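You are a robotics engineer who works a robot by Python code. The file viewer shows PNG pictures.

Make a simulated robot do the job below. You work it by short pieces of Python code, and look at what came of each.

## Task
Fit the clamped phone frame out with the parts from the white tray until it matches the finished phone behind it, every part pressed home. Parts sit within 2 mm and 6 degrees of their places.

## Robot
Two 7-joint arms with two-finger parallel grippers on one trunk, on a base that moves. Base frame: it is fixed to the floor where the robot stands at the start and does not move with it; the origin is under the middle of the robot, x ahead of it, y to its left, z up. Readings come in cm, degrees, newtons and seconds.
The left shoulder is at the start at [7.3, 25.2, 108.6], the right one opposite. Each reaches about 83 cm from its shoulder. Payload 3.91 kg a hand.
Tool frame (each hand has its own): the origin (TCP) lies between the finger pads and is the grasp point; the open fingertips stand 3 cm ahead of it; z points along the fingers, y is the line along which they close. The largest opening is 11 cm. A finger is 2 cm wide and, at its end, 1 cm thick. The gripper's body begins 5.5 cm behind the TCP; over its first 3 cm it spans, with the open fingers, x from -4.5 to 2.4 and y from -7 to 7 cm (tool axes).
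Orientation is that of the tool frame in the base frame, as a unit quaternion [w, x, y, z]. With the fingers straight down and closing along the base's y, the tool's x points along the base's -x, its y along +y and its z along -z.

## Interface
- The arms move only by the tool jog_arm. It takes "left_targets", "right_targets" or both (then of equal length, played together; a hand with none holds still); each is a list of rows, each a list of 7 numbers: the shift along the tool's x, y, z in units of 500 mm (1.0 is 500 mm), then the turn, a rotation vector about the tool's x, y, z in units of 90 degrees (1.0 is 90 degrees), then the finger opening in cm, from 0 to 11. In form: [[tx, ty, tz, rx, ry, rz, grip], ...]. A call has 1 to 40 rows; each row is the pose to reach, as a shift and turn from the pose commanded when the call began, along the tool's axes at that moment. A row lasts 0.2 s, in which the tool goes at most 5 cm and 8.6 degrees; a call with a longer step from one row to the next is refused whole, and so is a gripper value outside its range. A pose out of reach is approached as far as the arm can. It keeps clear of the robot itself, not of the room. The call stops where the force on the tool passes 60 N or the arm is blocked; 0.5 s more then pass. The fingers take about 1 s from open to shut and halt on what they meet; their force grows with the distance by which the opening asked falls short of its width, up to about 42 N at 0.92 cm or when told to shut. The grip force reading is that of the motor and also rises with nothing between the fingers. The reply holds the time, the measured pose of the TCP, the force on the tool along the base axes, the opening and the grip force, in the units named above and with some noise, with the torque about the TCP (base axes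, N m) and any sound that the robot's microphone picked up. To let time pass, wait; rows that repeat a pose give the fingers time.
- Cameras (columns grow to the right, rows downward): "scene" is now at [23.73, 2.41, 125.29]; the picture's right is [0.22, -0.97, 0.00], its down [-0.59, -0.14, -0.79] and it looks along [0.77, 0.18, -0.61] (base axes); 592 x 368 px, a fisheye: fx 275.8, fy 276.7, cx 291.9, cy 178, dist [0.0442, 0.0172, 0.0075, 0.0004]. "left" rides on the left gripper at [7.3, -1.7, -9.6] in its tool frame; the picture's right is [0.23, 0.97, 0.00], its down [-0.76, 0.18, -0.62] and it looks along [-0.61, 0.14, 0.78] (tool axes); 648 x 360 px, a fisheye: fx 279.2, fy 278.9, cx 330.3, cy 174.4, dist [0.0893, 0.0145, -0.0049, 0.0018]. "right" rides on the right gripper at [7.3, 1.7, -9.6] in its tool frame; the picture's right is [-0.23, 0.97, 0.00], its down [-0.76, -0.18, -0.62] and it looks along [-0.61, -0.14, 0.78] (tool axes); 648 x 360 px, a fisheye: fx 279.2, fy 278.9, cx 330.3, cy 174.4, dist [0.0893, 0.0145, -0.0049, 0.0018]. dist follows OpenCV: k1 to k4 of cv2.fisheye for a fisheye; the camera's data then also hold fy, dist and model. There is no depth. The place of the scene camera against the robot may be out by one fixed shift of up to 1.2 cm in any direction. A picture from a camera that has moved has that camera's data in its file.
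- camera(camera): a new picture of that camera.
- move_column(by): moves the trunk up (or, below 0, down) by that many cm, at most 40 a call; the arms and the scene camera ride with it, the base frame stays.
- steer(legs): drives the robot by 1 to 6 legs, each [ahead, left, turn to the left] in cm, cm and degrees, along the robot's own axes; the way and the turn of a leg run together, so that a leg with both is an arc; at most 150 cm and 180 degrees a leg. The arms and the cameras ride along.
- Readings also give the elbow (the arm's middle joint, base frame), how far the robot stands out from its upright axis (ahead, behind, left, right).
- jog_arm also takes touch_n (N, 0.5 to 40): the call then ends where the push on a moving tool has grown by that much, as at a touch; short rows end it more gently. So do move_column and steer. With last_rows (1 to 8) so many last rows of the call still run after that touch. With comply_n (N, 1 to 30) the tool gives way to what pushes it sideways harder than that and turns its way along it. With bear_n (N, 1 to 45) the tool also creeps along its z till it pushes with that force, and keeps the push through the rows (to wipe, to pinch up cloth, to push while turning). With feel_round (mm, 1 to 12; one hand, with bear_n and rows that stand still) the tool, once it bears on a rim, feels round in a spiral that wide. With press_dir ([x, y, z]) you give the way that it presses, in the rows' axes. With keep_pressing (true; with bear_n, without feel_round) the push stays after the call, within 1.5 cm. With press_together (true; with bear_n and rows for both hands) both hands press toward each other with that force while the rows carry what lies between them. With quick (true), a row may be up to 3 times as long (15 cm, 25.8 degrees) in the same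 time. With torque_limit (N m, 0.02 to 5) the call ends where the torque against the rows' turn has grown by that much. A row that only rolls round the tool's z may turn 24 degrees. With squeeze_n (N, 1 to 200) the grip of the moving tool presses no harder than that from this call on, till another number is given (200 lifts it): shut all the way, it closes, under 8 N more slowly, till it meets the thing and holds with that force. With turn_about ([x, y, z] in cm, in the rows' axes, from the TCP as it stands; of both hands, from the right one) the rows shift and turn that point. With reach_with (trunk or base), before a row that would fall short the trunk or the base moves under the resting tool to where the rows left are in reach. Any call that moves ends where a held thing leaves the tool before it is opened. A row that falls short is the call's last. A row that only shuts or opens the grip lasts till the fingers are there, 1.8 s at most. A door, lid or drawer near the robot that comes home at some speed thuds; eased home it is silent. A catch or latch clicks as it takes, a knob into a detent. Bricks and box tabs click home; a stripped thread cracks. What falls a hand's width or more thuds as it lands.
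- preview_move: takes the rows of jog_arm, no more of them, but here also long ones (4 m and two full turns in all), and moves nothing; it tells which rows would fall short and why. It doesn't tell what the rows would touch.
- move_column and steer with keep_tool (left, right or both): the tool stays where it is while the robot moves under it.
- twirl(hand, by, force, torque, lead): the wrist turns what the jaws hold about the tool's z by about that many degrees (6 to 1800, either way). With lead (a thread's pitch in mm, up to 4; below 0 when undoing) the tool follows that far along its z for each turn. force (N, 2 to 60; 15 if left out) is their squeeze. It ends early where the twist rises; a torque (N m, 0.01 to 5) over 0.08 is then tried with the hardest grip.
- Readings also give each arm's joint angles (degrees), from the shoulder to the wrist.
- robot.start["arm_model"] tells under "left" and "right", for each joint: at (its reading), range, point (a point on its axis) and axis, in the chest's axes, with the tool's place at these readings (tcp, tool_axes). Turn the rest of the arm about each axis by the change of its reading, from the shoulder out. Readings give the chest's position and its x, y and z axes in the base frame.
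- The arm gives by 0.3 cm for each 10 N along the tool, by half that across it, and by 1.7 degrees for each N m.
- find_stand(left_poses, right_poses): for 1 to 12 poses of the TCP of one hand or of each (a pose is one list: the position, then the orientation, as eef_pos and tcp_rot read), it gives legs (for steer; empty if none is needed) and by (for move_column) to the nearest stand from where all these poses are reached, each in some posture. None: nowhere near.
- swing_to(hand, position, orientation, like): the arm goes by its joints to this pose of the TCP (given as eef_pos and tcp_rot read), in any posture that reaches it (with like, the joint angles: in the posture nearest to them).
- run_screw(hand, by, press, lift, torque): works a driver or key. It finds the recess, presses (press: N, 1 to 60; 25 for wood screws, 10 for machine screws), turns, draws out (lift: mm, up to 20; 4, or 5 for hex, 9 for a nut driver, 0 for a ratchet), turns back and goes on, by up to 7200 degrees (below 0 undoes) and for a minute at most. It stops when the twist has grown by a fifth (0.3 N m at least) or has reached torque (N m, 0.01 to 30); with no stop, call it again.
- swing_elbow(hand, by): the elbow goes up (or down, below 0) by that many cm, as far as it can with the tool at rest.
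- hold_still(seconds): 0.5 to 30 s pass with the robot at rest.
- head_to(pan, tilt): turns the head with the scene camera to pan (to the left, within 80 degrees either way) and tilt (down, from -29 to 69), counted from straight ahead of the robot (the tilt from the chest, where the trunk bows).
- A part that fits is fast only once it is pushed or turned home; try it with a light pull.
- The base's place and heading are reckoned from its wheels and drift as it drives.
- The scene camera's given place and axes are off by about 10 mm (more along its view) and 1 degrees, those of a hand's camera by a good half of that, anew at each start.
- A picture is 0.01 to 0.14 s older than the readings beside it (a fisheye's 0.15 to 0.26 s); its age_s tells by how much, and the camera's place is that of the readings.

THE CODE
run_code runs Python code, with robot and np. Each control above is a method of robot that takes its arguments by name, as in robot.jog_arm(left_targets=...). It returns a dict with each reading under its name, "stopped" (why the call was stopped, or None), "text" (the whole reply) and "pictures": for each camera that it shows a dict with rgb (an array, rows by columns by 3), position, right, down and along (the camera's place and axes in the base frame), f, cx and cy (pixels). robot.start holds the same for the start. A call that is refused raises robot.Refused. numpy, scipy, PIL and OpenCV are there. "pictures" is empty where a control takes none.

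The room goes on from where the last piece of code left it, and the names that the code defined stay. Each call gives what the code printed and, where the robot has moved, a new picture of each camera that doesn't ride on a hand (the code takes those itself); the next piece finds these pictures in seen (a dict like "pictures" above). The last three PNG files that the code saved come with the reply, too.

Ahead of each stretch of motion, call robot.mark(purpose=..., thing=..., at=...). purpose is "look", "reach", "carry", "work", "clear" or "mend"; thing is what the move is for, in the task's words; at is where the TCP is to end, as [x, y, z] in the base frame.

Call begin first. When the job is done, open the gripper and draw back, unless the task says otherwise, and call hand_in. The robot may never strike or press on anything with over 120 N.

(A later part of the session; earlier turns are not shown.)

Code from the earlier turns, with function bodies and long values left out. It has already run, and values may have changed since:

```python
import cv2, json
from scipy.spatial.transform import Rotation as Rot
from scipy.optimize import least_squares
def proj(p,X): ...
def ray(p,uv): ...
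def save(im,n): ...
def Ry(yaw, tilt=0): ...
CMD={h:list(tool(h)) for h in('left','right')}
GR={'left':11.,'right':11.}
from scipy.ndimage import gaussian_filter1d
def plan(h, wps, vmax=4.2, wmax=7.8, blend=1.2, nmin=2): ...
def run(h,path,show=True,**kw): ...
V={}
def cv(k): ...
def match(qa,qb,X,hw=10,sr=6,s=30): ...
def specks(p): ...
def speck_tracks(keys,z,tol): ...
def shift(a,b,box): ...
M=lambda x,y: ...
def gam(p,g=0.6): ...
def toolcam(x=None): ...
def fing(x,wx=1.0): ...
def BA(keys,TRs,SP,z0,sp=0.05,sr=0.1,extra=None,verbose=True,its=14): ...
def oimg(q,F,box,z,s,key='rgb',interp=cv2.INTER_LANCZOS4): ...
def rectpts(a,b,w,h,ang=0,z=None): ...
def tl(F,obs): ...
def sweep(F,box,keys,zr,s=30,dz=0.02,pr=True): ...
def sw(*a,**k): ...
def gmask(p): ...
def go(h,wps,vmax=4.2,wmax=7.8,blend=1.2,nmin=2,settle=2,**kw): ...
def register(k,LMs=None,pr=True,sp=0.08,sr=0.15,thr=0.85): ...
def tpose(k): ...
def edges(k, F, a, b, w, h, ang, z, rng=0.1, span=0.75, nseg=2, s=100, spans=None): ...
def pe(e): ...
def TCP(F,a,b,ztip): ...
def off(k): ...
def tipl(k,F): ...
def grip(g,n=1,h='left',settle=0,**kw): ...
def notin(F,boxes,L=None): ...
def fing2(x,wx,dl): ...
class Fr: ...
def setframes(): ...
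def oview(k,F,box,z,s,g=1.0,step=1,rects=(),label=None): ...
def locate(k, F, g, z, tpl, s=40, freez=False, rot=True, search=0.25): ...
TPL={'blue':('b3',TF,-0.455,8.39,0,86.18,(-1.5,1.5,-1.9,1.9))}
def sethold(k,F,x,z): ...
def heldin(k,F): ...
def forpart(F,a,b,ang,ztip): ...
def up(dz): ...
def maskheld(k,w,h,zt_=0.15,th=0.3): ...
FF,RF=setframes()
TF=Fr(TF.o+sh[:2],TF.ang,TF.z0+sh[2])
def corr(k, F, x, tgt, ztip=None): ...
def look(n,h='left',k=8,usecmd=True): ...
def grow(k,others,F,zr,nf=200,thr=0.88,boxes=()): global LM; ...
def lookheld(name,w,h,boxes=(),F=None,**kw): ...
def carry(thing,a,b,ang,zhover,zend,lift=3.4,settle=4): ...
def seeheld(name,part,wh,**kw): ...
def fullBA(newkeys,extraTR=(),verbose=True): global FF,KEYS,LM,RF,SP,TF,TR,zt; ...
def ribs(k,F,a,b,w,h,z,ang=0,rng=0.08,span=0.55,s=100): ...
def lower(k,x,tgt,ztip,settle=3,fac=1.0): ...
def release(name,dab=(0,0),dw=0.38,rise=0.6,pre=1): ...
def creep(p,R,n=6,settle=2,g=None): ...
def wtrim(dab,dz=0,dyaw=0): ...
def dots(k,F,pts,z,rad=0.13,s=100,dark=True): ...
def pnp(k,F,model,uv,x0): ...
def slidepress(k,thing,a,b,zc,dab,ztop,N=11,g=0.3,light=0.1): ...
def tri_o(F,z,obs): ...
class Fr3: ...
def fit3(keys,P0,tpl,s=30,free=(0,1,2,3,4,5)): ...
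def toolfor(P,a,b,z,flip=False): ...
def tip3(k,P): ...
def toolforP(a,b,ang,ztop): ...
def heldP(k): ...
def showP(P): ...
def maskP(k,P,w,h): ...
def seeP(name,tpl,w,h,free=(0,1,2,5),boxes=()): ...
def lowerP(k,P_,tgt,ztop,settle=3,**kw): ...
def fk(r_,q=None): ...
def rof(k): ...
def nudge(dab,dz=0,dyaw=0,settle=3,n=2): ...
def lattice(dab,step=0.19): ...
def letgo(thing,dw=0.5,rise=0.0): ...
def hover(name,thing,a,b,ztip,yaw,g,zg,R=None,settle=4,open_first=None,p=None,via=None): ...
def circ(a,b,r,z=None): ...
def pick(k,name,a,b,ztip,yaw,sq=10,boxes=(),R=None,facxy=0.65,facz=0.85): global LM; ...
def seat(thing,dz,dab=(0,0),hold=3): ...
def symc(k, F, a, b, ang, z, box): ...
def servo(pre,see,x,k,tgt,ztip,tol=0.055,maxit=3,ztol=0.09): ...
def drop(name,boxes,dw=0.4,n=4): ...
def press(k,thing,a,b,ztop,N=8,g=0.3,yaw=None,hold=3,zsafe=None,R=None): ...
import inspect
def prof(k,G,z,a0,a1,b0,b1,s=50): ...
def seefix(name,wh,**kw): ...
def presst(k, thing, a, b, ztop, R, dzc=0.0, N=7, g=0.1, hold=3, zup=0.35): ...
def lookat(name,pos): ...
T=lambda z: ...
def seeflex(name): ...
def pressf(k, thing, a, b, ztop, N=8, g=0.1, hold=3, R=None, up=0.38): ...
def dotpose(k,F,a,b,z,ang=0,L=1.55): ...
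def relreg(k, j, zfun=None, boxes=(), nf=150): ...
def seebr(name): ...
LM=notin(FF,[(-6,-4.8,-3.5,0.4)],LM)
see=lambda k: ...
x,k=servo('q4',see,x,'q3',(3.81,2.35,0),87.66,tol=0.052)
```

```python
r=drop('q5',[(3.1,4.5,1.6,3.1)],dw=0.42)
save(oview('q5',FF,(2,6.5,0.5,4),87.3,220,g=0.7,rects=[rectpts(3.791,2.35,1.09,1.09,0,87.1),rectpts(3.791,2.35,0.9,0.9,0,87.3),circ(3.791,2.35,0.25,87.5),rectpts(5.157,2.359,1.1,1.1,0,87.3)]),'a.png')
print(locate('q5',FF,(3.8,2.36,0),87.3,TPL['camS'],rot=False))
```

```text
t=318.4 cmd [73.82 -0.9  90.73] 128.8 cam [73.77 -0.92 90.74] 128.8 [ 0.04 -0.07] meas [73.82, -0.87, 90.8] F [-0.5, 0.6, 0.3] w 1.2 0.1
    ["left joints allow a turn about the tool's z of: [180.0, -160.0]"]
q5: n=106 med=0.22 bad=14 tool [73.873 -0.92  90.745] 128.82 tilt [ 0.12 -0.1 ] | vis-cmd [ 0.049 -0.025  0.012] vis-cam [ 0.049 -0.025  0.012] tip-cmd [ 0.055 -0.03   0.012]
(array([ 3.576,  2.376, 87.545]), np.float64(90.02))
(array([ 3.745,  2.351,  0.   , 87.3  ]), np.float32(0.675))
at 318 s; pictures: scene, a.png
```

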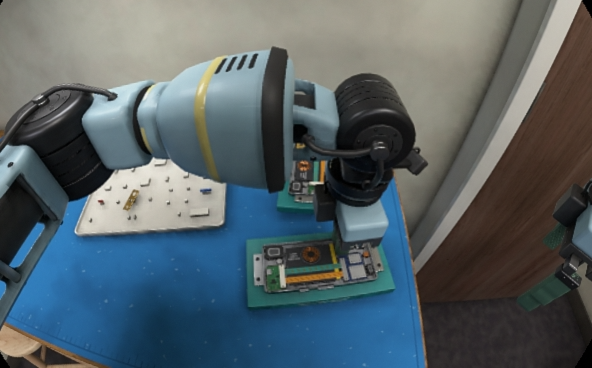

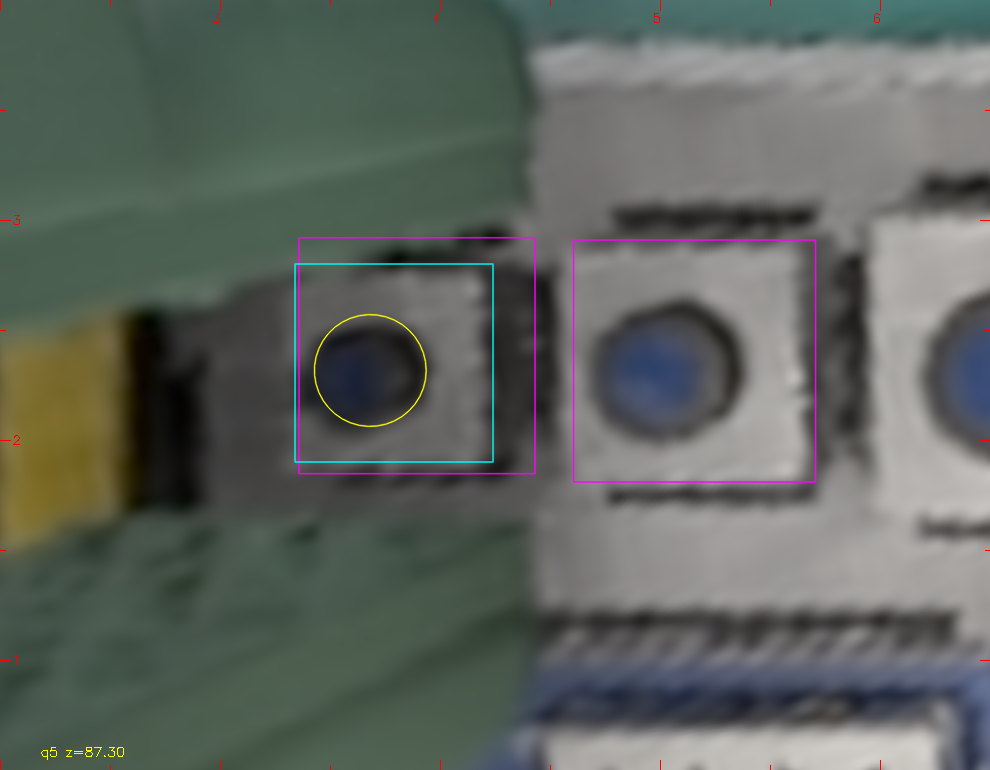

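```python
r=pressf('q5','small camera',3.65,2.35,87.53,N=7,g=0.1)
ims=[oview(k,TF,(-7,-1.5,-5.7,0.5),85.9,85,g=1.0) for k in('o1','o2','k1','k2','h1','tr2s','tr1','f1')]
save(np.vstack([np.hstack(ims[:4]),np.hstack(ims[4:])]),'a.png')
save(np.hstack([oview(k,RF,(2.7,8.2,0.8,4),87.5,140,g=1.2) for k in('ref1','ref2')]),'b.png')
```

```text
t=320.5 cmd [73.85 -0.97 90.54] 128.8 cam [73.78 -0.9  90.85] 128.78 [ 0.52 -0.09] meas [73.74, -0.93, 90.87] F [2.2, 0.7, 8.5] w 0.0 31.3
    ["left joints allow a turn about the tool's z of: [180.0, -160.0]", 'heard: snap']
mean force [2.0, 0.13, 7.91] [-0.02, -0.09, -0.01]
at 321 s; pictures: scene, a.png, b.png
```

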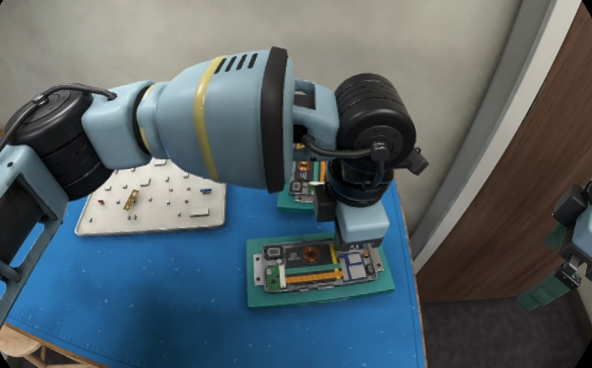

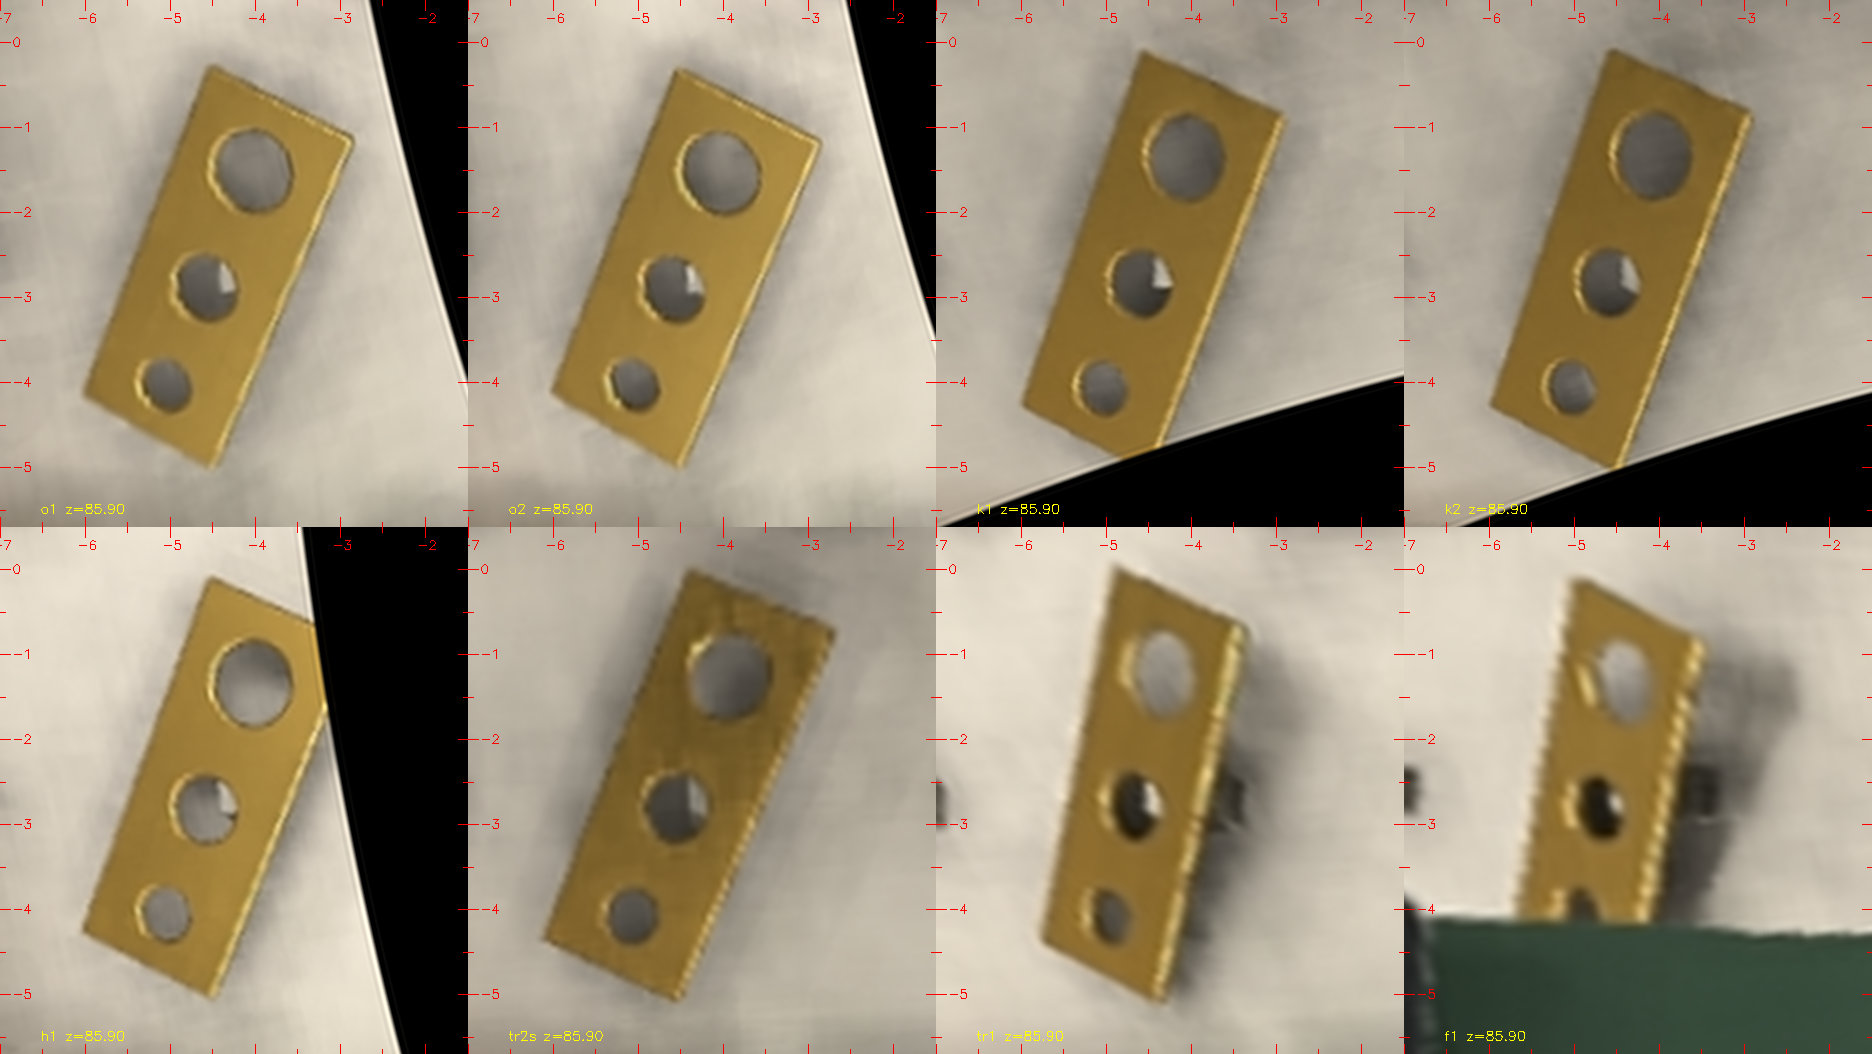

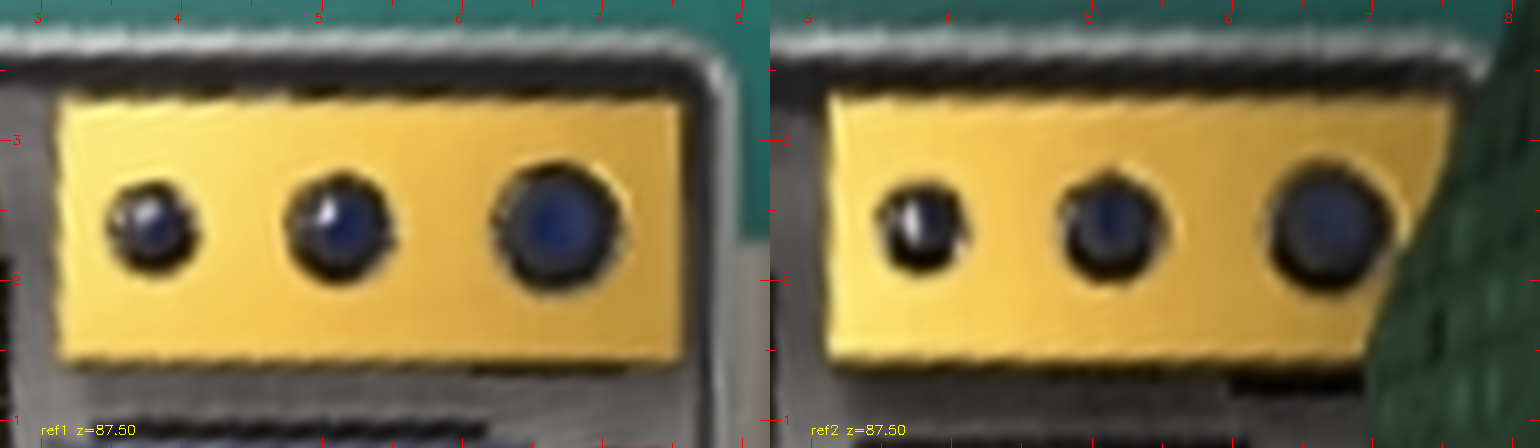

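```python
LM=notin(FF,[(3.1,4.5,1.6,3.1)],LM)
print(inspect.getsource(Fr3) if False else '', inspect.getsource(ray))
GD=np.array([4.46,1.88,0.1,-1.56,-0.2,1.33,0.33,0.40,0.50])
def goldness(im):
    im=im.astype(np.float32);return np.clip(((im[...,0]-im[...,2])/(im[...,0]+8)-0.2)/0.35,0,1)
def gsd(x,y,D):
    s=np.minimum(D[0]/2-abs(x),D[1]/2-abs(y))
    for i in range(3): s=np.minimum(s,np.hypot(x-D[3+i],y)-D[6+i])
    return s
def gpix(k,P,mask=None,marg=0.3):
    q=cv(k);cs=np.array([P.w(sx*(2.23+marg),sy*(0.94+marg),0) for sx in(-1,1) for sy in(-1,1)]);uv=proj(q,cs)
    m=np.zeros((360,648),np.uint8);cv2.fillConvexPoly(m,cv2.convexHull(uv.round().astype(np.int32)),1);m=m*(q['mask'] if mask is None else mask)
    yy,xx=np.nonzero(m);rays=np.array([ray(q,np.array([x_,y_],float)) for x_,y_ in zip(xx,yy)])
    return q['position'],rays,goldness(q['rgb'])[yy,xx]
def gfit(keys,P0,D=None,freeD=False,free=(0,1,2,3,4,5),masks={}):
    D=GD if D is None else D;dat=[gpix(k,P0,masks.get(k)) for k in keys];E=np.eye(6)[list(free)];n=len(free)
    def P_(x): y=x[:n]@E;return Fr3(P0.o+P0.R@y[:3],P0.R@Rot.from_rotvec(np.radians(y[3:])).as_matrix())
    def f(x):
        P=P_(x);D_=x[n:] if freeD else D;out=[]
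        for c,rays,g in dat:
            cl=P.R.T@(c-P.o);rl=rays@P.R;s=None
            for z in(0,-D_[2]/2,-D_[2]):
                t=(z-cl[2])/rl[:,2];s_=gsd(cl[0]+t*rl[:,0],cl[1]+t*rl[:,1],D_);s=s_ if s is None else np.maximum(s,s_)
            out.append(1/(1+np.exp(-s/0.02))-g)
        return np.concatenate(out)
    x0=np.r_[np.zeros(n),D] if freeD else np.zeros(n)
    o_=least_squares(f,x0,x_scale=np.r_[np.array([.1,.1,.1,2,2,2])@E.T,[.05]*9][:len(x0)],loss='soft_l1',f_scale=0.3)
    return P_(o_.x),(o_.x[n:] if freeD else D),o_.fun.std()
obs={'A':{'o1':(-4.51,-0.26),'k1':(-4.57,-0.09),'h1':(-4.52,-0.07),'tr2s':(-4.4,0),'tr1':(-4.9,0.02),'f1':(-5,-0.08)},'B':{'o1':(-2.86,-1.13),'k1':(-2.92,-0.85),'tr2s':(-2.69,-0.7),'tr1':(-3.42,-0.62),'f1':(-3.58,-0.82)},'C':{'o1':(-4.52,-5.01),'k2':(-4.52,-5.02),'h1':(-4.51,-5.02),'tr2s':(-4.55,-5.06),'tr1':(-4.42,-5.08)},'D':{'o1':(-6.04,-4.13),'k1':(-6,-4.27),'h1':(-6.04,-4.26),'tr2s':(-6.11,-4.36),'tr1':(-5.77,-4.35)}}
CN={n:tri_o(TF,85.9,o_) for n,o_ in obs.items()};print({n:(v[0].round(2),round(v[1],1)) for n,v in CN.items()})
Wd={n:TF.w(*v[0]) for n,v in CN.items()};ex=Wd['A']+Wd['B']-Wd['C']-Wd['D'];ex/=np.linalg.norm(ex);ey=Wd['A']+Wd['D']-Wd['B']-Wd['C'];ey-=ex*(ey@ex);ey/=np.linalg.norm(ey)
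P0=Fr3(sum(Wd.values())/4,np.array([ex,ey,np.cross(ex,ey)]).T)
PG,D,e=gfit(['o1','o2','k1','k2','h1','h2','tr2s','tr1'],P0,freeD=True);PG,D,e=gfit(['o1','o2','k1','k2','h1','h2','tr2s','tr1'],PG,D=D,freeD=True)
def showT(P):
    Rl=Rot.from_euler('z',-TF.ang,degrees=True).as_matrix()@P.R;return TF.l(P.o).round(3),Rot.from_matrix(Rl).as_euler('ZYX',degrees=True).round(2)
print(showT(P0),showT(PG),D.round(3),e)
print([TF.l(PG.w(sx*D[0]/2,sy*D[1]/2,0)).round(2) for sx in(-1,1) for sy in(-1,1)])
```

```text
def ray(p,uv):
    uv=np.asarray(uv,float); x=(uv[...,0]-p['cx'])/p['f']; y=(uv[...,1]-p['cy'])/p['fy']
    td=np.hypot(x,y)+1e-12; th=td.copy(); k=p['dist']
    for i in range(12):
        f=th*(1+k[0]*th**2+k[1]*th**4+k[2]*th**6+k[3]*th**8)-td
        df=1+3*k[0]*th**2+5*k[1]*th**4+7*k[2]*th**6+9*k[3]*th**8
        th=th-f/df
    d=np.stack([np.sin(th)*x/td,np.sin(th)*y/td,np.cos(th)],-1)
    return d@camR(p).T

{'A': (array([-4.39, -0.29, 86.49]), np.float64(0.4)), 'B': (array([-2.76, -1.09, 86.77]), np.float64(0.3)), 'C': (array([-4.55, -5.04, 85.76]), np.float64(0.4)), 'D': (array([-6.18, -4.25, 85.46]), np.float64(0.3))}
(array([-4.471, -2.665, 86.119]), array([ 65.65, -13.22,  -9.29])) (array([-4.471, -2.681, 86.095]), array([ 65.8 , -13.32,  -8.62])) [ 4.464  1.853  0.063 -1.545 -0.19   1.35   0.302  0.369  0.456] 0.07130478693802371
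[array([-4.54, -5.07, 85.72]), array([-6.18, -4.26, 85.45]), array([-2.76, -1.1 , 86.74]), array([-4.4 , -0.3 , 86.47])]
at 321 s; pictures: none, as the robot has not moved
```

```python
GD=np.array([4.464,1.855,0.07,-1.545,-0.19,1.35,0.302,0.369,0.456])
p,R=toolfor(PG,0.55,0,0.85);pg,_=toolfor(PG,0.55,0,-0.13);l=TF.l(pg)
r=hover('a1','gold camera plate',l[0],l[1],87,195.8,2.55,l[2]-3,R=R,p=p)
print(tip3('a1',PG))
P1,_,e=gfit(['a1'],PG,free=(0,1,2,5));print(showT(P1),e,tip3('a1',P1))
P2,_,e=gfit(['a1','o1','o2','k1','k2','h1','h2'],PG);print(showT(P2),e,tip3('a1',P2))
def gout(P,z=0):
    t=np.linspace(0,2*np.pi,30);return [np.array([P.w(sx*GD[0]/2,sy*GD[1]/2,z) for sx,sy in((-1,-1),(1,-1),(1,1),(-1,1))])]+[np.array([P.w(GD[3+i]+(GD[6+i]+0.02)*np.cos(t_),(GD[6+i]+0.02)*np.sin(t_),z) for t_ in t]) for i in range(3)]
def Fl(F,L): return [np.array([F.l(x_) for x_ in a_]) for a_ in L]
save(oview('a1',TF,(-8,-1,-6,1.5),86.1,120,g=1.0,rects=Fl(TF,gout(P1))),'a.png');save(V['a1']['rgb'],'b.png')
```

```text
t=324.0 cmd [60.75 36.79 90.09] -166.2 cam [60.57 36.65 90.12] -166.32 [14.72 -4.88] meas [60.68, 36.83, 90.13] F [0.1, -0.3, 0.7] w 2.62 0.1
    ["left joints allow a turn about the tool's z of: [190.0, -140.0]"]
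[110.8, 70.4, -82.2, 108.4, -91.1, 74.7, 26.2]
a1: n=11 med=0.63 bad=4 tool [60.705 36.709 90.116] -166.1 tilt [14.81 -4.55] | vis-cmd [-0.045 -0.084  0.028] vis-cam [-0.045 -0.084  0.028] tip-cmd [-0.05  -0.076  0.026]
(array([-4.421, -2.404, 87.066]), np.float64(153.9))
(array([ 0.489, -0.065,  0.882]), array([0.18, 0.05, 0.06]))
(array([-4.469, -2.687, 86.12 ]), array([ 65.7 , -13.33,  -8.6 ])) 0.16900995321143705 (array([ 0.488, -0.056,  0.858]), array([0.18, 0.05, 0.15]))
(array([-4.469, -2.684, 86.115]), array([ 65.74, -13.54,  -8.96])) 0.08015793826116527 (array([ 0.49 , -0.063,  0.862]), array([0.53, 0.26, 0.14]))
at 324 s; pictures: scene, a.png, b.png
```

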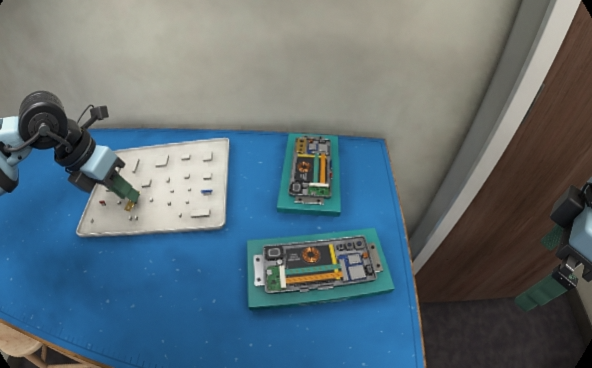

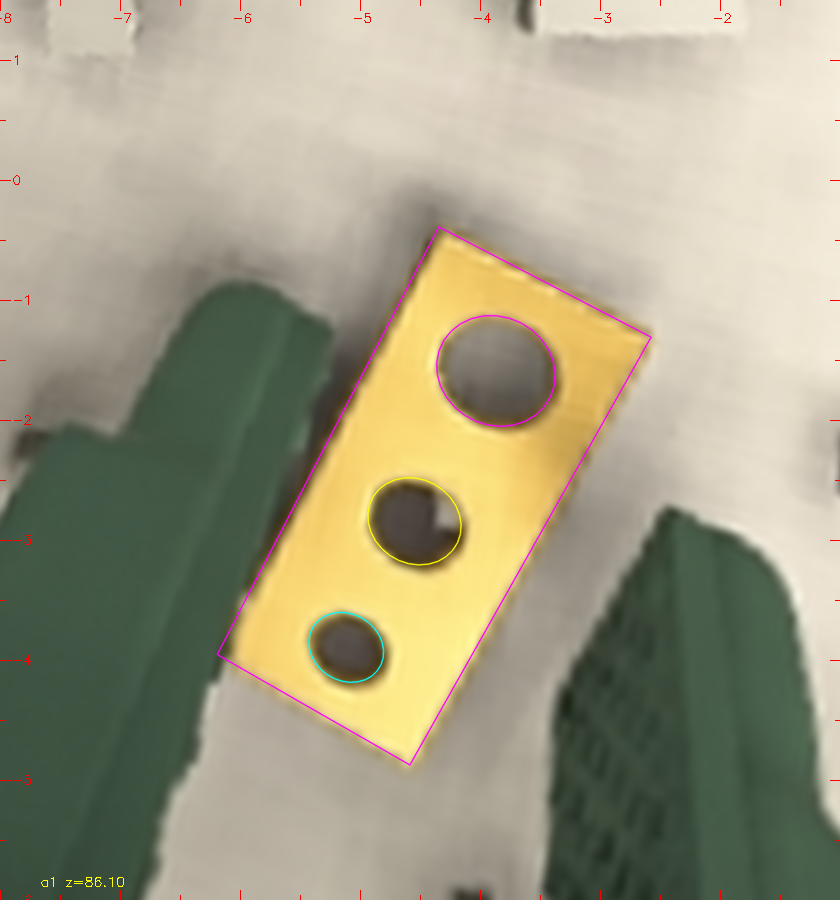

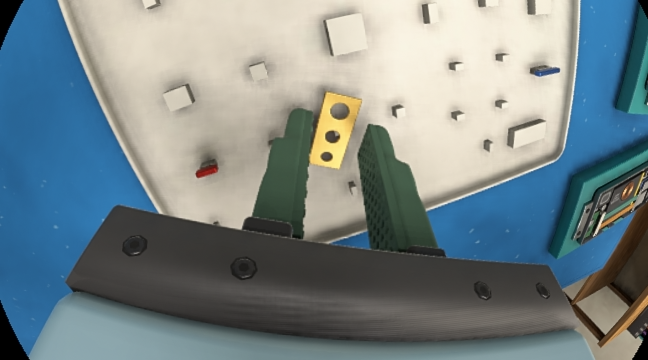

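```python
c,cR=CMD['left'];p=c+P2.R@np.array([0.05,0.05,-0.97])
path=plan('left',[(p,cR,None)],vmax=0.7)
r=run('left',path+[(p,cR,GR['left'])]+[(p,cR,0)]*3,squeeze_n=10)
LM=notin(TF,[(-6.5,-2.4,-5.4,0.1)],LM)
look('a2');register('a2')
P3,_,e=gfit(['a2'],P2,free=(0,1,2,5));print(showT(P3),e,tip3('a2',P3))
P4,_,e=gfit(['a2'],P2);print(showT(P4),e,tip3('a2',P4))
save(oview('a2',TF,(-8,-1,-6,1.5),86.1,120,g=1.0,rects=Fl(TF,gout(P3))),'a.png')
```

```text
t=326.3 cmd [61.04 36.77 89.16] -166.2 cam [60.82 36.63 89.1 ] -166.38 [14.84 -4.93] meas [60.94, 36.77, 89.12] F [0.0, -0.3, 0.2] w 1.85 7.3
    ["left joints allow a turn about the tool's z of: [190.0, -140.0]"]
a2: n=10 med=0.46 bad=4 tool [60.968 36.634 89.151] -166.14 tilt [14.77 -4.61] | vis-cmd [-0.074 -0.136 -0.009] vis-cam [-0.074 -0.136 -0.009] tip-cmd [-0.08  -0.131 -0.011]
(array([-4.458, -2.703, 86.119]), array([ 65.15, -13.63,  -8.82])) 0.1551252856463125 (array([ 0.5  , -0.03 , -0.145]), array([0.48, 0.31, 0.7 ]))
(array([-4.456, -2.698, 86.124]), array([ 65.36, -13.91, -10.17])) 0.155185325583518 (array([ 0.493, -0.028, -0.153]), array([1.78, 0.62, 0.54]))
at 326 s; pictures: scene, a.png
```

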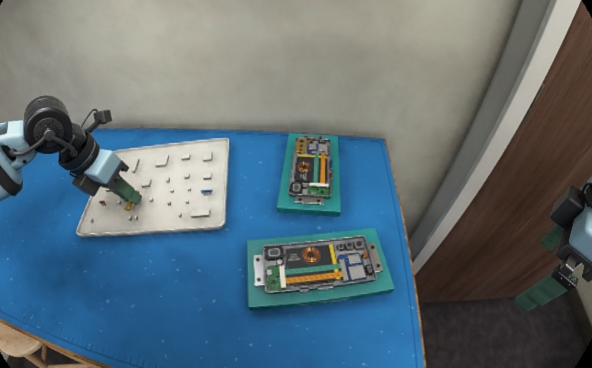

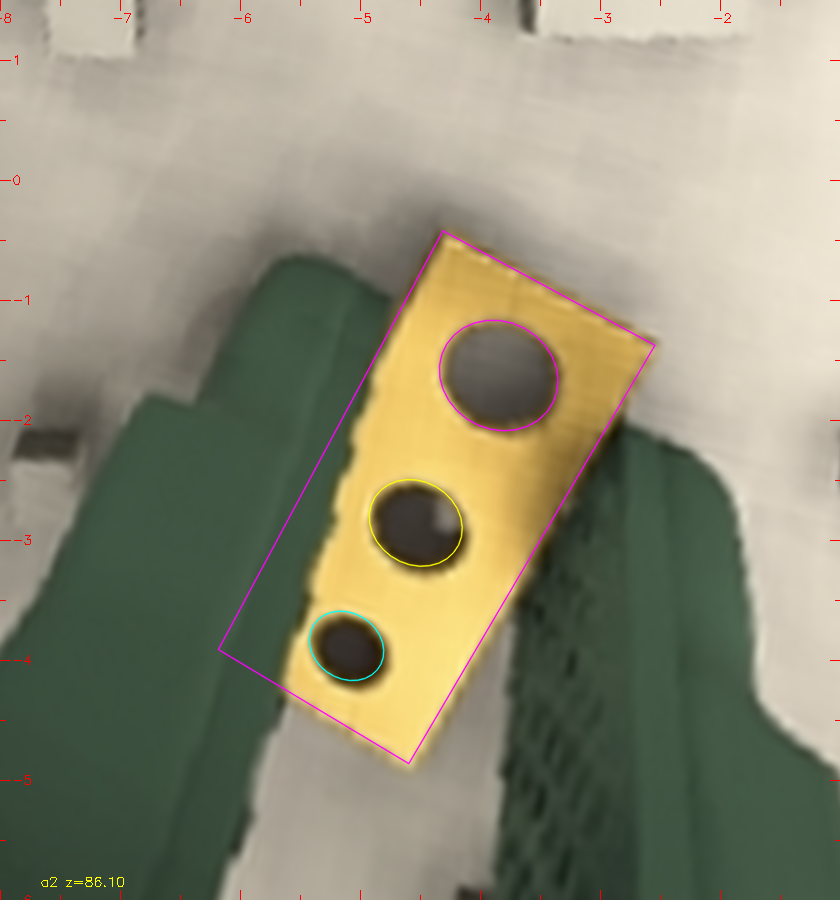

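```python
def circfit(k,G,x0,y0,z,r0,rng=0.1,sign=1,angs=None,s=100,rfix=None):
    # edge points where the brightness rises outward (sign=1); G any frame with .w
    q=cv(k);pts=[];g_=q['rgb'].astype(np.float32)[...,:2].mean(2)
    for t in (np.radians(np.arange(0,360,10)) if angs is None else np.radians(angs)):
        o_=np.arange(r0-rng-0.04,r0+rng+0.0401,1/s);tt=t+np.linspace(-0.07,0.07,5)[:,None]
        uv=proj(q,G.w(x0+o_*np.cos(tt),y0+o_*np.sin(tt),z)).astype(np.float32)
        pr=cv2.remap(g_,uv[...,0],uv[...,1],cv2.INTER_CUBIC).mean(0);g=sign*gaussian_filter1d(pr,1.5,order=1);i=np.where(abs(o_-r0)<=rng,g,-1e9).argmax()
        dd=np.clip(0.5*(g[i-1]-g[i+1])/(g[i-1]-2*g[i]+g[i+1]-1e-9),-1,1);rr=o_[i]+dd/s;pts.append((x0+rr*np.cos(t),y0+rr*np.sin(t)))
    pts=np.array(pts);o=least_squares(lambda x:np.hypot(*(pts-x[:2]).T)-(x[2] if rfix is None else rfix),[x0,y0,r0],loss='soft_l1',f_scale=0.015)
    return o.x.round(3),o.fun.std().round(3)
for k,P in(('a1',P1),('a2',P3)):
    print(k,[circfit(k,P,GD[3+i],0,0,GD[6+i]+0.02) for i in range(3)])
for k in('ref1','ref2'): print(k,[circfit(k,RF,a,2.36,87.48,r0) for a,r0 in((3.8,0.32),(5.14,0.39),(6.68,0.48))])
for k in('q3','q40','q5','t3','t41','k3','k5','o3','e3','v3'):
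    out=[]
    for a,r0 in((3.79,0.26),(5.157,0.33),(6.68,0.42)):
        u=proj(cv(k),FF.w(a,2.35,87.45))
        if not(8<u[0]<640 and 8<u[1]<352) or not V[k]['mask'][int(u[1]),int(u[0])] or (a<4 and k!='q5'): out.append(None);continue
        out.append(circfit(k,FF,a,2.35,87.46,r0+0.02))
    print(k,out)
```

```text
a1 [(array([-1.559, -0.036,  0.337]), np.float64(0.011)), (array([-0.204, -0.038,  0.404]), np.float64(0.012)), (array([ 1.348, -0.031,  0.49 ]), np.float64(0.008))]
a2 [(array([-1.577, -0.053,  0.333]), np.float64(0.011)), (array([-0.214, -0.048,  0.405]), np.float64(0.009)), (array([ 1.351, -0.029,  0.483]), np.float64(0.011))]
ref1 [(array([3.787, 2.376, 0.33 ]), np.float64(0.032)), (array([5.118, 2.375, 0.39 ]), np.float64(0.014)), (array([6.668, 2.391, 0.461]), np.float64(0.018))]
ref2 [(array([3.78 , 2.393, 0.318]), np.float64(0.026)), (array([5.14 , 2.384, 0.385]), np.float64(0.031)), (array([6.686, 2.388, 0.458]), np.float64(0.029))]
q3 [None, (array([5.106, 2.337, 0.341]), np.float64(0.018)), (array([6.666, 2.333, 0.415]), np.float64(0.013))]
q40 [None, (array([5.103, 2.337, 0.341]), np.float64(0.016)), (array([6.665, 2.332, 0.415]), np.float64(0.012))]
q5 [(array([3.75 , 2.307, 0.274]), np.float64(0.022)), (array([5.103, 2.336, 0.341]), np.float64(0.017)), (array([6.666, 2.331, 0.415]), np.float64(0.013))]
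t3 [None, None, None]
t41 [None, None, None]
k3 [None, (array([5.168, 2.401, 0.358]), np.float64(0.025)), (array([6.726, 2.394, 0.44 ]), np.float64(0.026))]
k5 [None, (array([5.18 , 2.401, 0.364]), np.float64(0.027)), (array([6.733, 2.399, 0.442]), np.float64(0.025))]
o3 [None, None, None]
e3 [None, (array([5.09 , 2.373, 0.354]), np.float64(0.023)), (array([6.638, 2.364, 0.426]), np.float64(0.02))]
v3 [None, (array([5.101, 2.367, 0.34 ]), np.float64(0.014)), (array([6.657, 2.366, 0.416]), np.float64(0.01))]
at 326 s; pictures: none, as the robot has not moved
```

```python
def nogreen(k,dil=5):
    im=V[k]['rgb'];gr=((im[...,1]-im[...,0]>4)&(im[...,1]-im[...,2]>4)).astype(np.uint8);return gmask(V[k])*(1-cv2.dilate(gr,np.ones((dil,dil),np.uint8)))
Pa=Fr3(P1.w(0,-0.035,0),P1.R)
TPL['gold']=('a1',Pa,0,0,0,0,(-2.4,2.4,-0.8,0.8))
V['a1']['mask']=nogreen('a1');V['a2']['mask']=nogreen('a2')
P5,c=fit3(['a2'],P3,TPL['gold'],free=(0,1,2,5));print(showT(P5),c,tip3('a2',P5))
P6,c=fit3(['a2'],P5,TPL['gold']);print(showT(P6),c,tip3('a2',P6))
print([circfit('a2',P5,x_,0,0,r_) for x_,r_ in((-1.56,.335),(-.205,.405),(1.35,.485))])
```

```text
(array([-4.438, -2.688, 86.212]), array([ 65.54, -13.57,  -8.91])) 0.976 (array([ 0.457, -0.008, -0.228]), array([0.48, 0.31, 0.32]))
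(array([-4.407, -2.782, 85.993]), array([ 65.06, -11.88,  -8.43])) 0.978 (array([ 0.579,  0.03 , -0.007]), array([ 0.09, -1.43,  0.53]))
[(array([-1.558, -0.002,  0.33 ]), np.float64(0.011)), (array([-0.202, -0.007,  0.401]), np.float64(0.009)), (array([1.35 , 0.   , 0.479]), np.float64(0.011))]
at 326 s; pictures: none, as the robot has not moved
```

```python
q=cv('a2');rayd=(P5.o-q['position'])/np.linalg.norm(P5.o-q['position']);Pm=Fr3(P5.o+rayd*0.045,P5.R);print(tip3('a2',Pm))
tp,tR=tpose('a2');PH=Fr3(tR.T@(Pm.o-tp),tR.T@Pm.R)
TPL['gold2']=('a2',Pm,0,0,0,0,(-2.15,2.15,-0.75,0.75))
p,R=toolforP(5.343,2.338,0.4,88.05)
robot.mark(purpose='carry',thing='gold camera plate',at=(p-[0,0,0.3]).round(1).tolist())
c,cR=CMD['left'];top=TCP(FF,0,0,89.2)[2]
r=go('left',[(c-cR[:,2]*2.6,None,None),(np.r_[p[:2],top],R,None),(p,R,None)],blend=1.5,settle=4);print(r['left_joint angles'])
def seegold(name):
    look(name);full=V[name]['mask'];V[name]['mask']=maskP(name,heldP(name),4.6,2.0);register(name,notin(FF,[]));V[name]['mask']=full
    P0=heldP(name);o_,rv=showP(P0);print('tips',tipl(name,FF),'plate',o_,rv,'holes',[circfit(name,P0,x_,0,0,r_,rng=0.06)[0] for x_,r_ in((-1.56,.335),(-.205,.405),(1.35,.485))])
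    return np.array([o_[0],o_[1],rv[2],o_[2]])
x=seegold('a3')
save(oview('a3',FF,(1.5,9,0,5),87.5,170,g=1.0,rects=Fl(FF,gout(heldP('a3')))),'a.png')
```

```text
(array([ 0.481, -0.002, -0.19 ]), array([0.48, 0.31, 0.32]))
t=330.0 cmd [75.25 -2.73 91.06] 129.5 cam [75.14 -2.69 90.96] 129.4 [0.31 0.63] meas [75.21, -2.65, 90.96] F [0.9, -0.6, 0.5] w 1.85 7.3
    ["left joints allow a turn about the tool's z of: [180.0, -160.0]"]
[119.0, 2.8, -89.2, 87.5, -91.2, 91.1, 8.1]
a3: n=94 med=0.25 bad=10 tool [75.308 -2.717 90.922] 129.48 tilt [0.33 0.59] | vis-cmd [ 0.058  0.01  -0.137] vis-cam [ 0.058  0.01  -0.137] tip-cmd [ 0.066  0.013 -0.137]
tips (array([ 5.855,  2.399, 87.723]), np.float64(90.67)) plate [ 5.374  2.397 87.912] [ 0.15 -0.05  0.36] holes [array([-1.56 , -0.   ,  0.321]), array([-0.201,  0.013,  0.386]), array([1.349, 0.005, 0.473])]
at 330 s; pictures: scene, a.png
```

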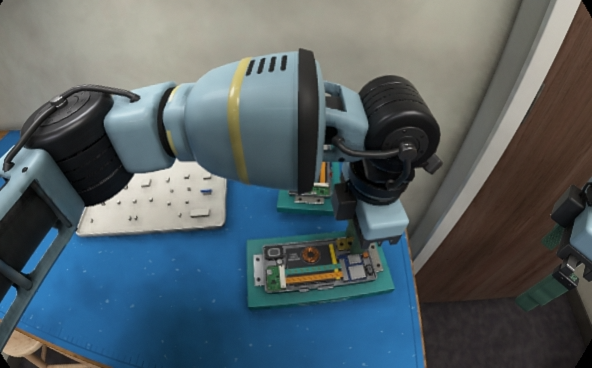

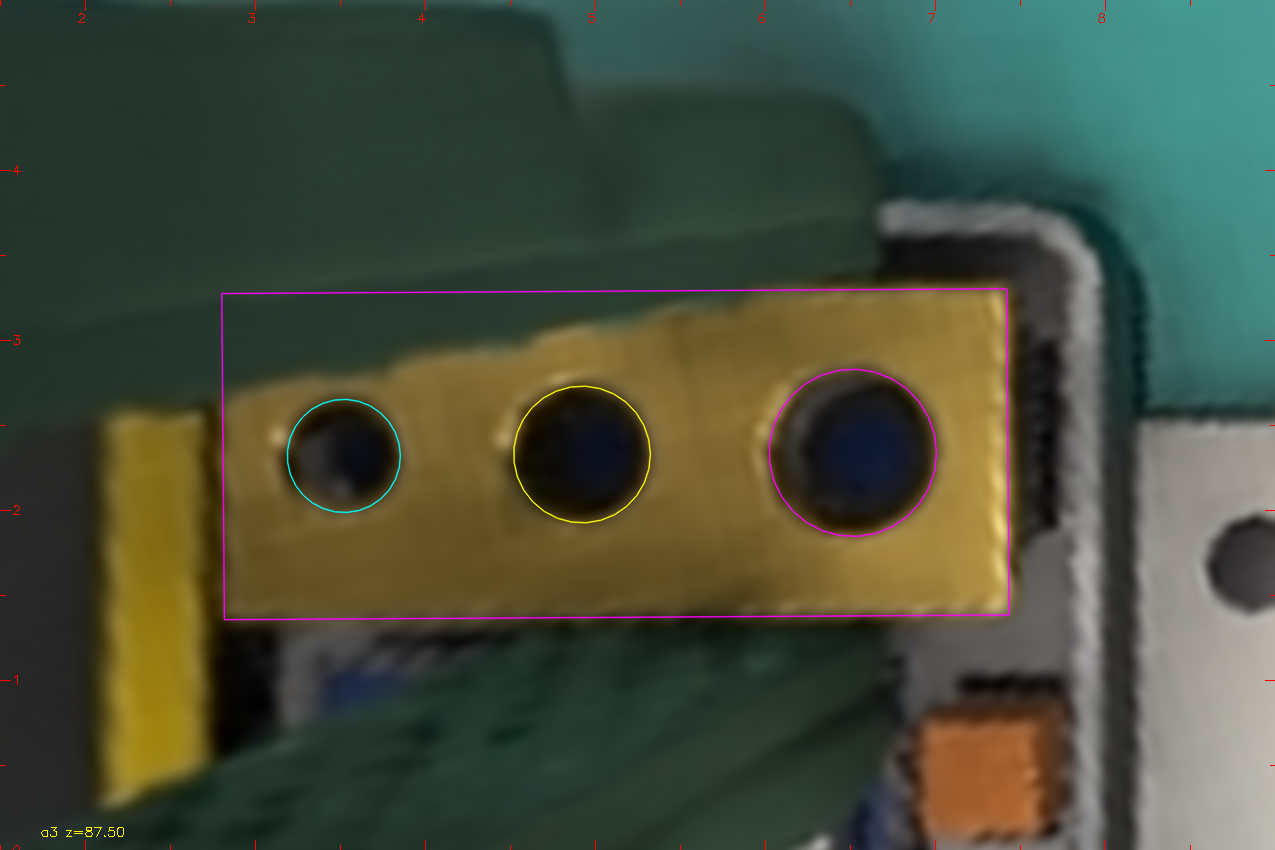

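```python
r=nudge((-0.02,-0.07),-0.12,0)
x=seegold('a4')
```

```text
t=331.1 cmd [75.18 -2.76 90.94] 129.5 cam [75.05 -2.88 90.8 ] 129.42 [0.16 0.53] meas [75.04, -2.67, 90.94] F [0.1, -0.5, -0.7] w 1.85 8.2
    ["left joints allow a turn about the tool's z of: [180.0, -160.0]"]
a4: n=93 med=0.27 bad=7 tool [75.209 -2.762 90.815] 129.5 tilt [0.35 0.58] | vis-cmd [ 0.026 -0.006 -0.125] vis-cam [ 0.026 -0.006 -0.125] tip-cmd [ 0.035 -0.004 -0.125]
tips (array([ 5.829,  2.295, 87.615]), np.float64(90.69)) plate [ 5.348  2.292 87.804] [ 0.16 -0.08  0.38] holes [array([-1.563,  0.005,  0.321]), array([-0.203,  0.009,  0.39 ]), array([1.351, 0.005, 0.473])]
at 331 s; pictures: scene
```

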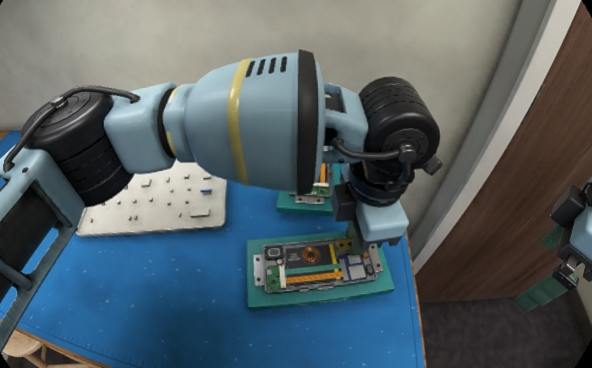

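```python
r=drop('a5',[(2.9,7.8,1.2,3.5)],dw=0.45)
Pt=Fr3(FF.w(5.343,2.338,87.48),Rot.from_euler('z',FF.ang+0.4,degrees=True).as_matrix())
print([circfit('a5',Pt,x_,0,0,r_,rng=0.08)[0] for x_,r_ in((-1.56,.335),(-.205,.405),(1.35,.485))])
V['a5']['mask']=nogreen('a5');P7,c=fit3(['a5'],Pt,TPL['gold2'],free=(0,1,2,5));print(showP(P7),c)
save(oview('a5',FF,(1.5,9,0,5),87.48,170,g=0.8,rects=Fl(FF,gout(Pt)[:1])),'a.png')
```

```text
t=332.3 cmd [75.18 -2.76 90.94] 129.5 cam [75.05 -2.88 90.8 ] 129.42 [0.16 0.53] meas [75.04, -2.67, 90.94] F [0.1, 0.2, -0.3] w 2.28 0.0
    ["left joints allow a turn about the tool's z of: [180.0, -160.0]"]
a5: n=93 med=0.27 bad=8 tool [75.209 -2.763 90.814] 129.5 tilt [0.37 0.58] | vis-cmd [ 0.026 -0.007 -0.126] vis-cam [ 0.026 -0.007 -0.126] tip-cmd [ 0.035 -0.004 -0.126]
(array([ 5.829,  2.295, 87.614]), np.float64(90.7))
[array([-1.573, -0.027,  0.321]), array([-0.23 ,  0.013,  0.355]), array([ 1.308, -0.026,  0.441])]
(array([ 5.292,  2.311, 87.415]), array([ 0.  ,  0.  , -1.43])) 0.816
at 332 s; pictures: scene, a.png
```

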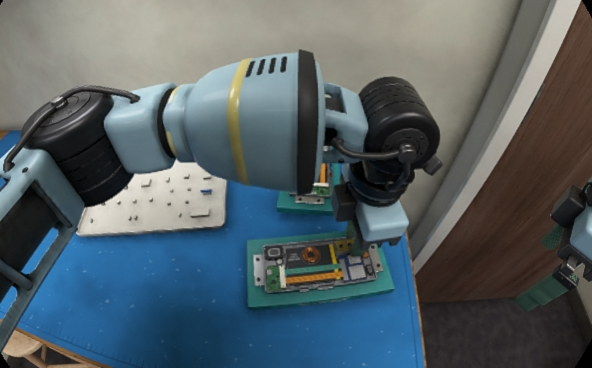

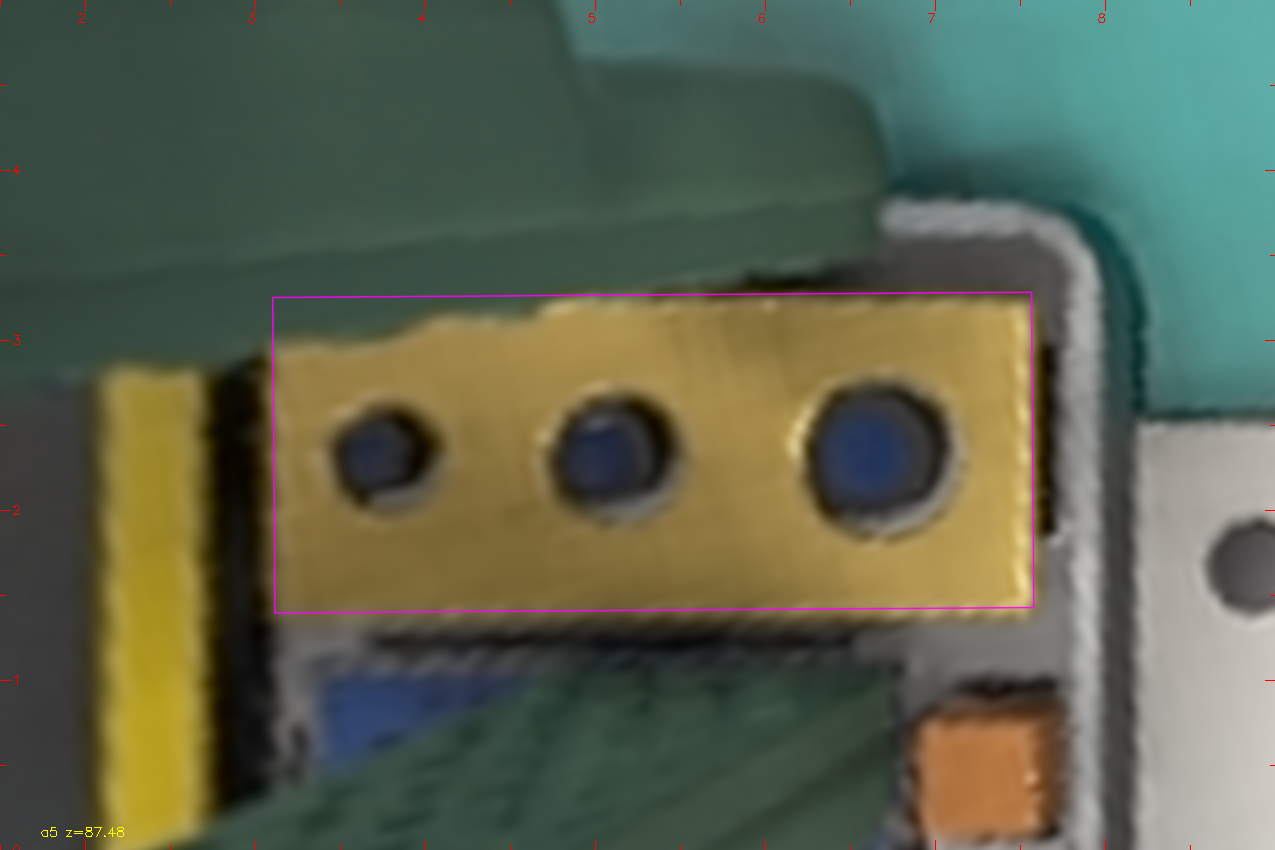

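```python
d,_=off('a5');R=Ry(128.8,-18);T=lambda z:FF.w(5.13,2.33,z)-3*R[:,2]-d*0.8
zc=87.48+0.07+0.24;robot.mark(purpose='work',thing='gold camera plate',at=(T(zc)+d).round(1).tolist())
c,cR=CMD['left'];g0=GR['left']
path=plan('left',[(c+[0,0,0.25],None,None),(T(zc+0.45),R,None)],vmax=1.0,wmax=6,blend=0.5)
path=[(p,R_,g0 if i<2 else 0.1) for i,(p,R_,_) in enumerate(path)]
ze=zc-0.036*8
r=run('left',path+[(T(z),R,0.1) for z in list(np.linspace(zc+0.45,ze,5)[1:])+[ze]*3],squeeze_n=200);print(len(path),r.get('left_mean force'),r['left_moment'])
```

```text
t=335.0 cmd [75.37 -2.88 90.66] 128.8 cam [75.26 -2.88 90.97] 128.64 [-10.94  13.67] meas [75.19, -2.83, 90.91] F [-1.4, -0.6, 6.7] w 0.0 32.8
    ["left joints allow a turn about the tool's z of: [170.0, -170.0]", 'heard: snap']
6 [-2.15, -0.06, 7.4] [0.0, 0.06, 0.01]
at 335 s; pictures: scene
```

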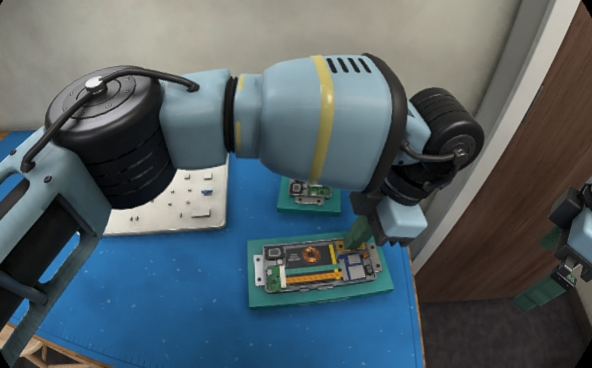

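```python
LM=notin(FF,[(2.9,7.8,1.2,3.5)],LM)
bx=(-4,2.4,-4.5,-2.8)
ims=[oview(k,FF,bx,87.3,200,g=0.8) for k in('t13','f3','w5','fr1')]+[oview(k,RF,bx,87.5,200,g=0.8) for k in('ref2',)]
save(np.vstack(ims),'a.png')
ims=[oview(k,TF,(9,13,-3.3,-0.8),86.45,110,g=1.0) for k in('v1','e1','e2','C1','tr1','k1')]
ims2=[oview(k,TF,(-13.5,-9.5,-3.8,-1.3),86.45,110,g=1.0) for k in('h1','h2','k1','a1','tr2s','g1')]
save(np.vstack([np.hstack(ims[:3]),np.hstack(ims[3:]),np.hstack(ims2[:3]),np.hstack(ims2[3:])]),'b.png')
```

```text
at 335 s; pictures: a.png, b.png
```

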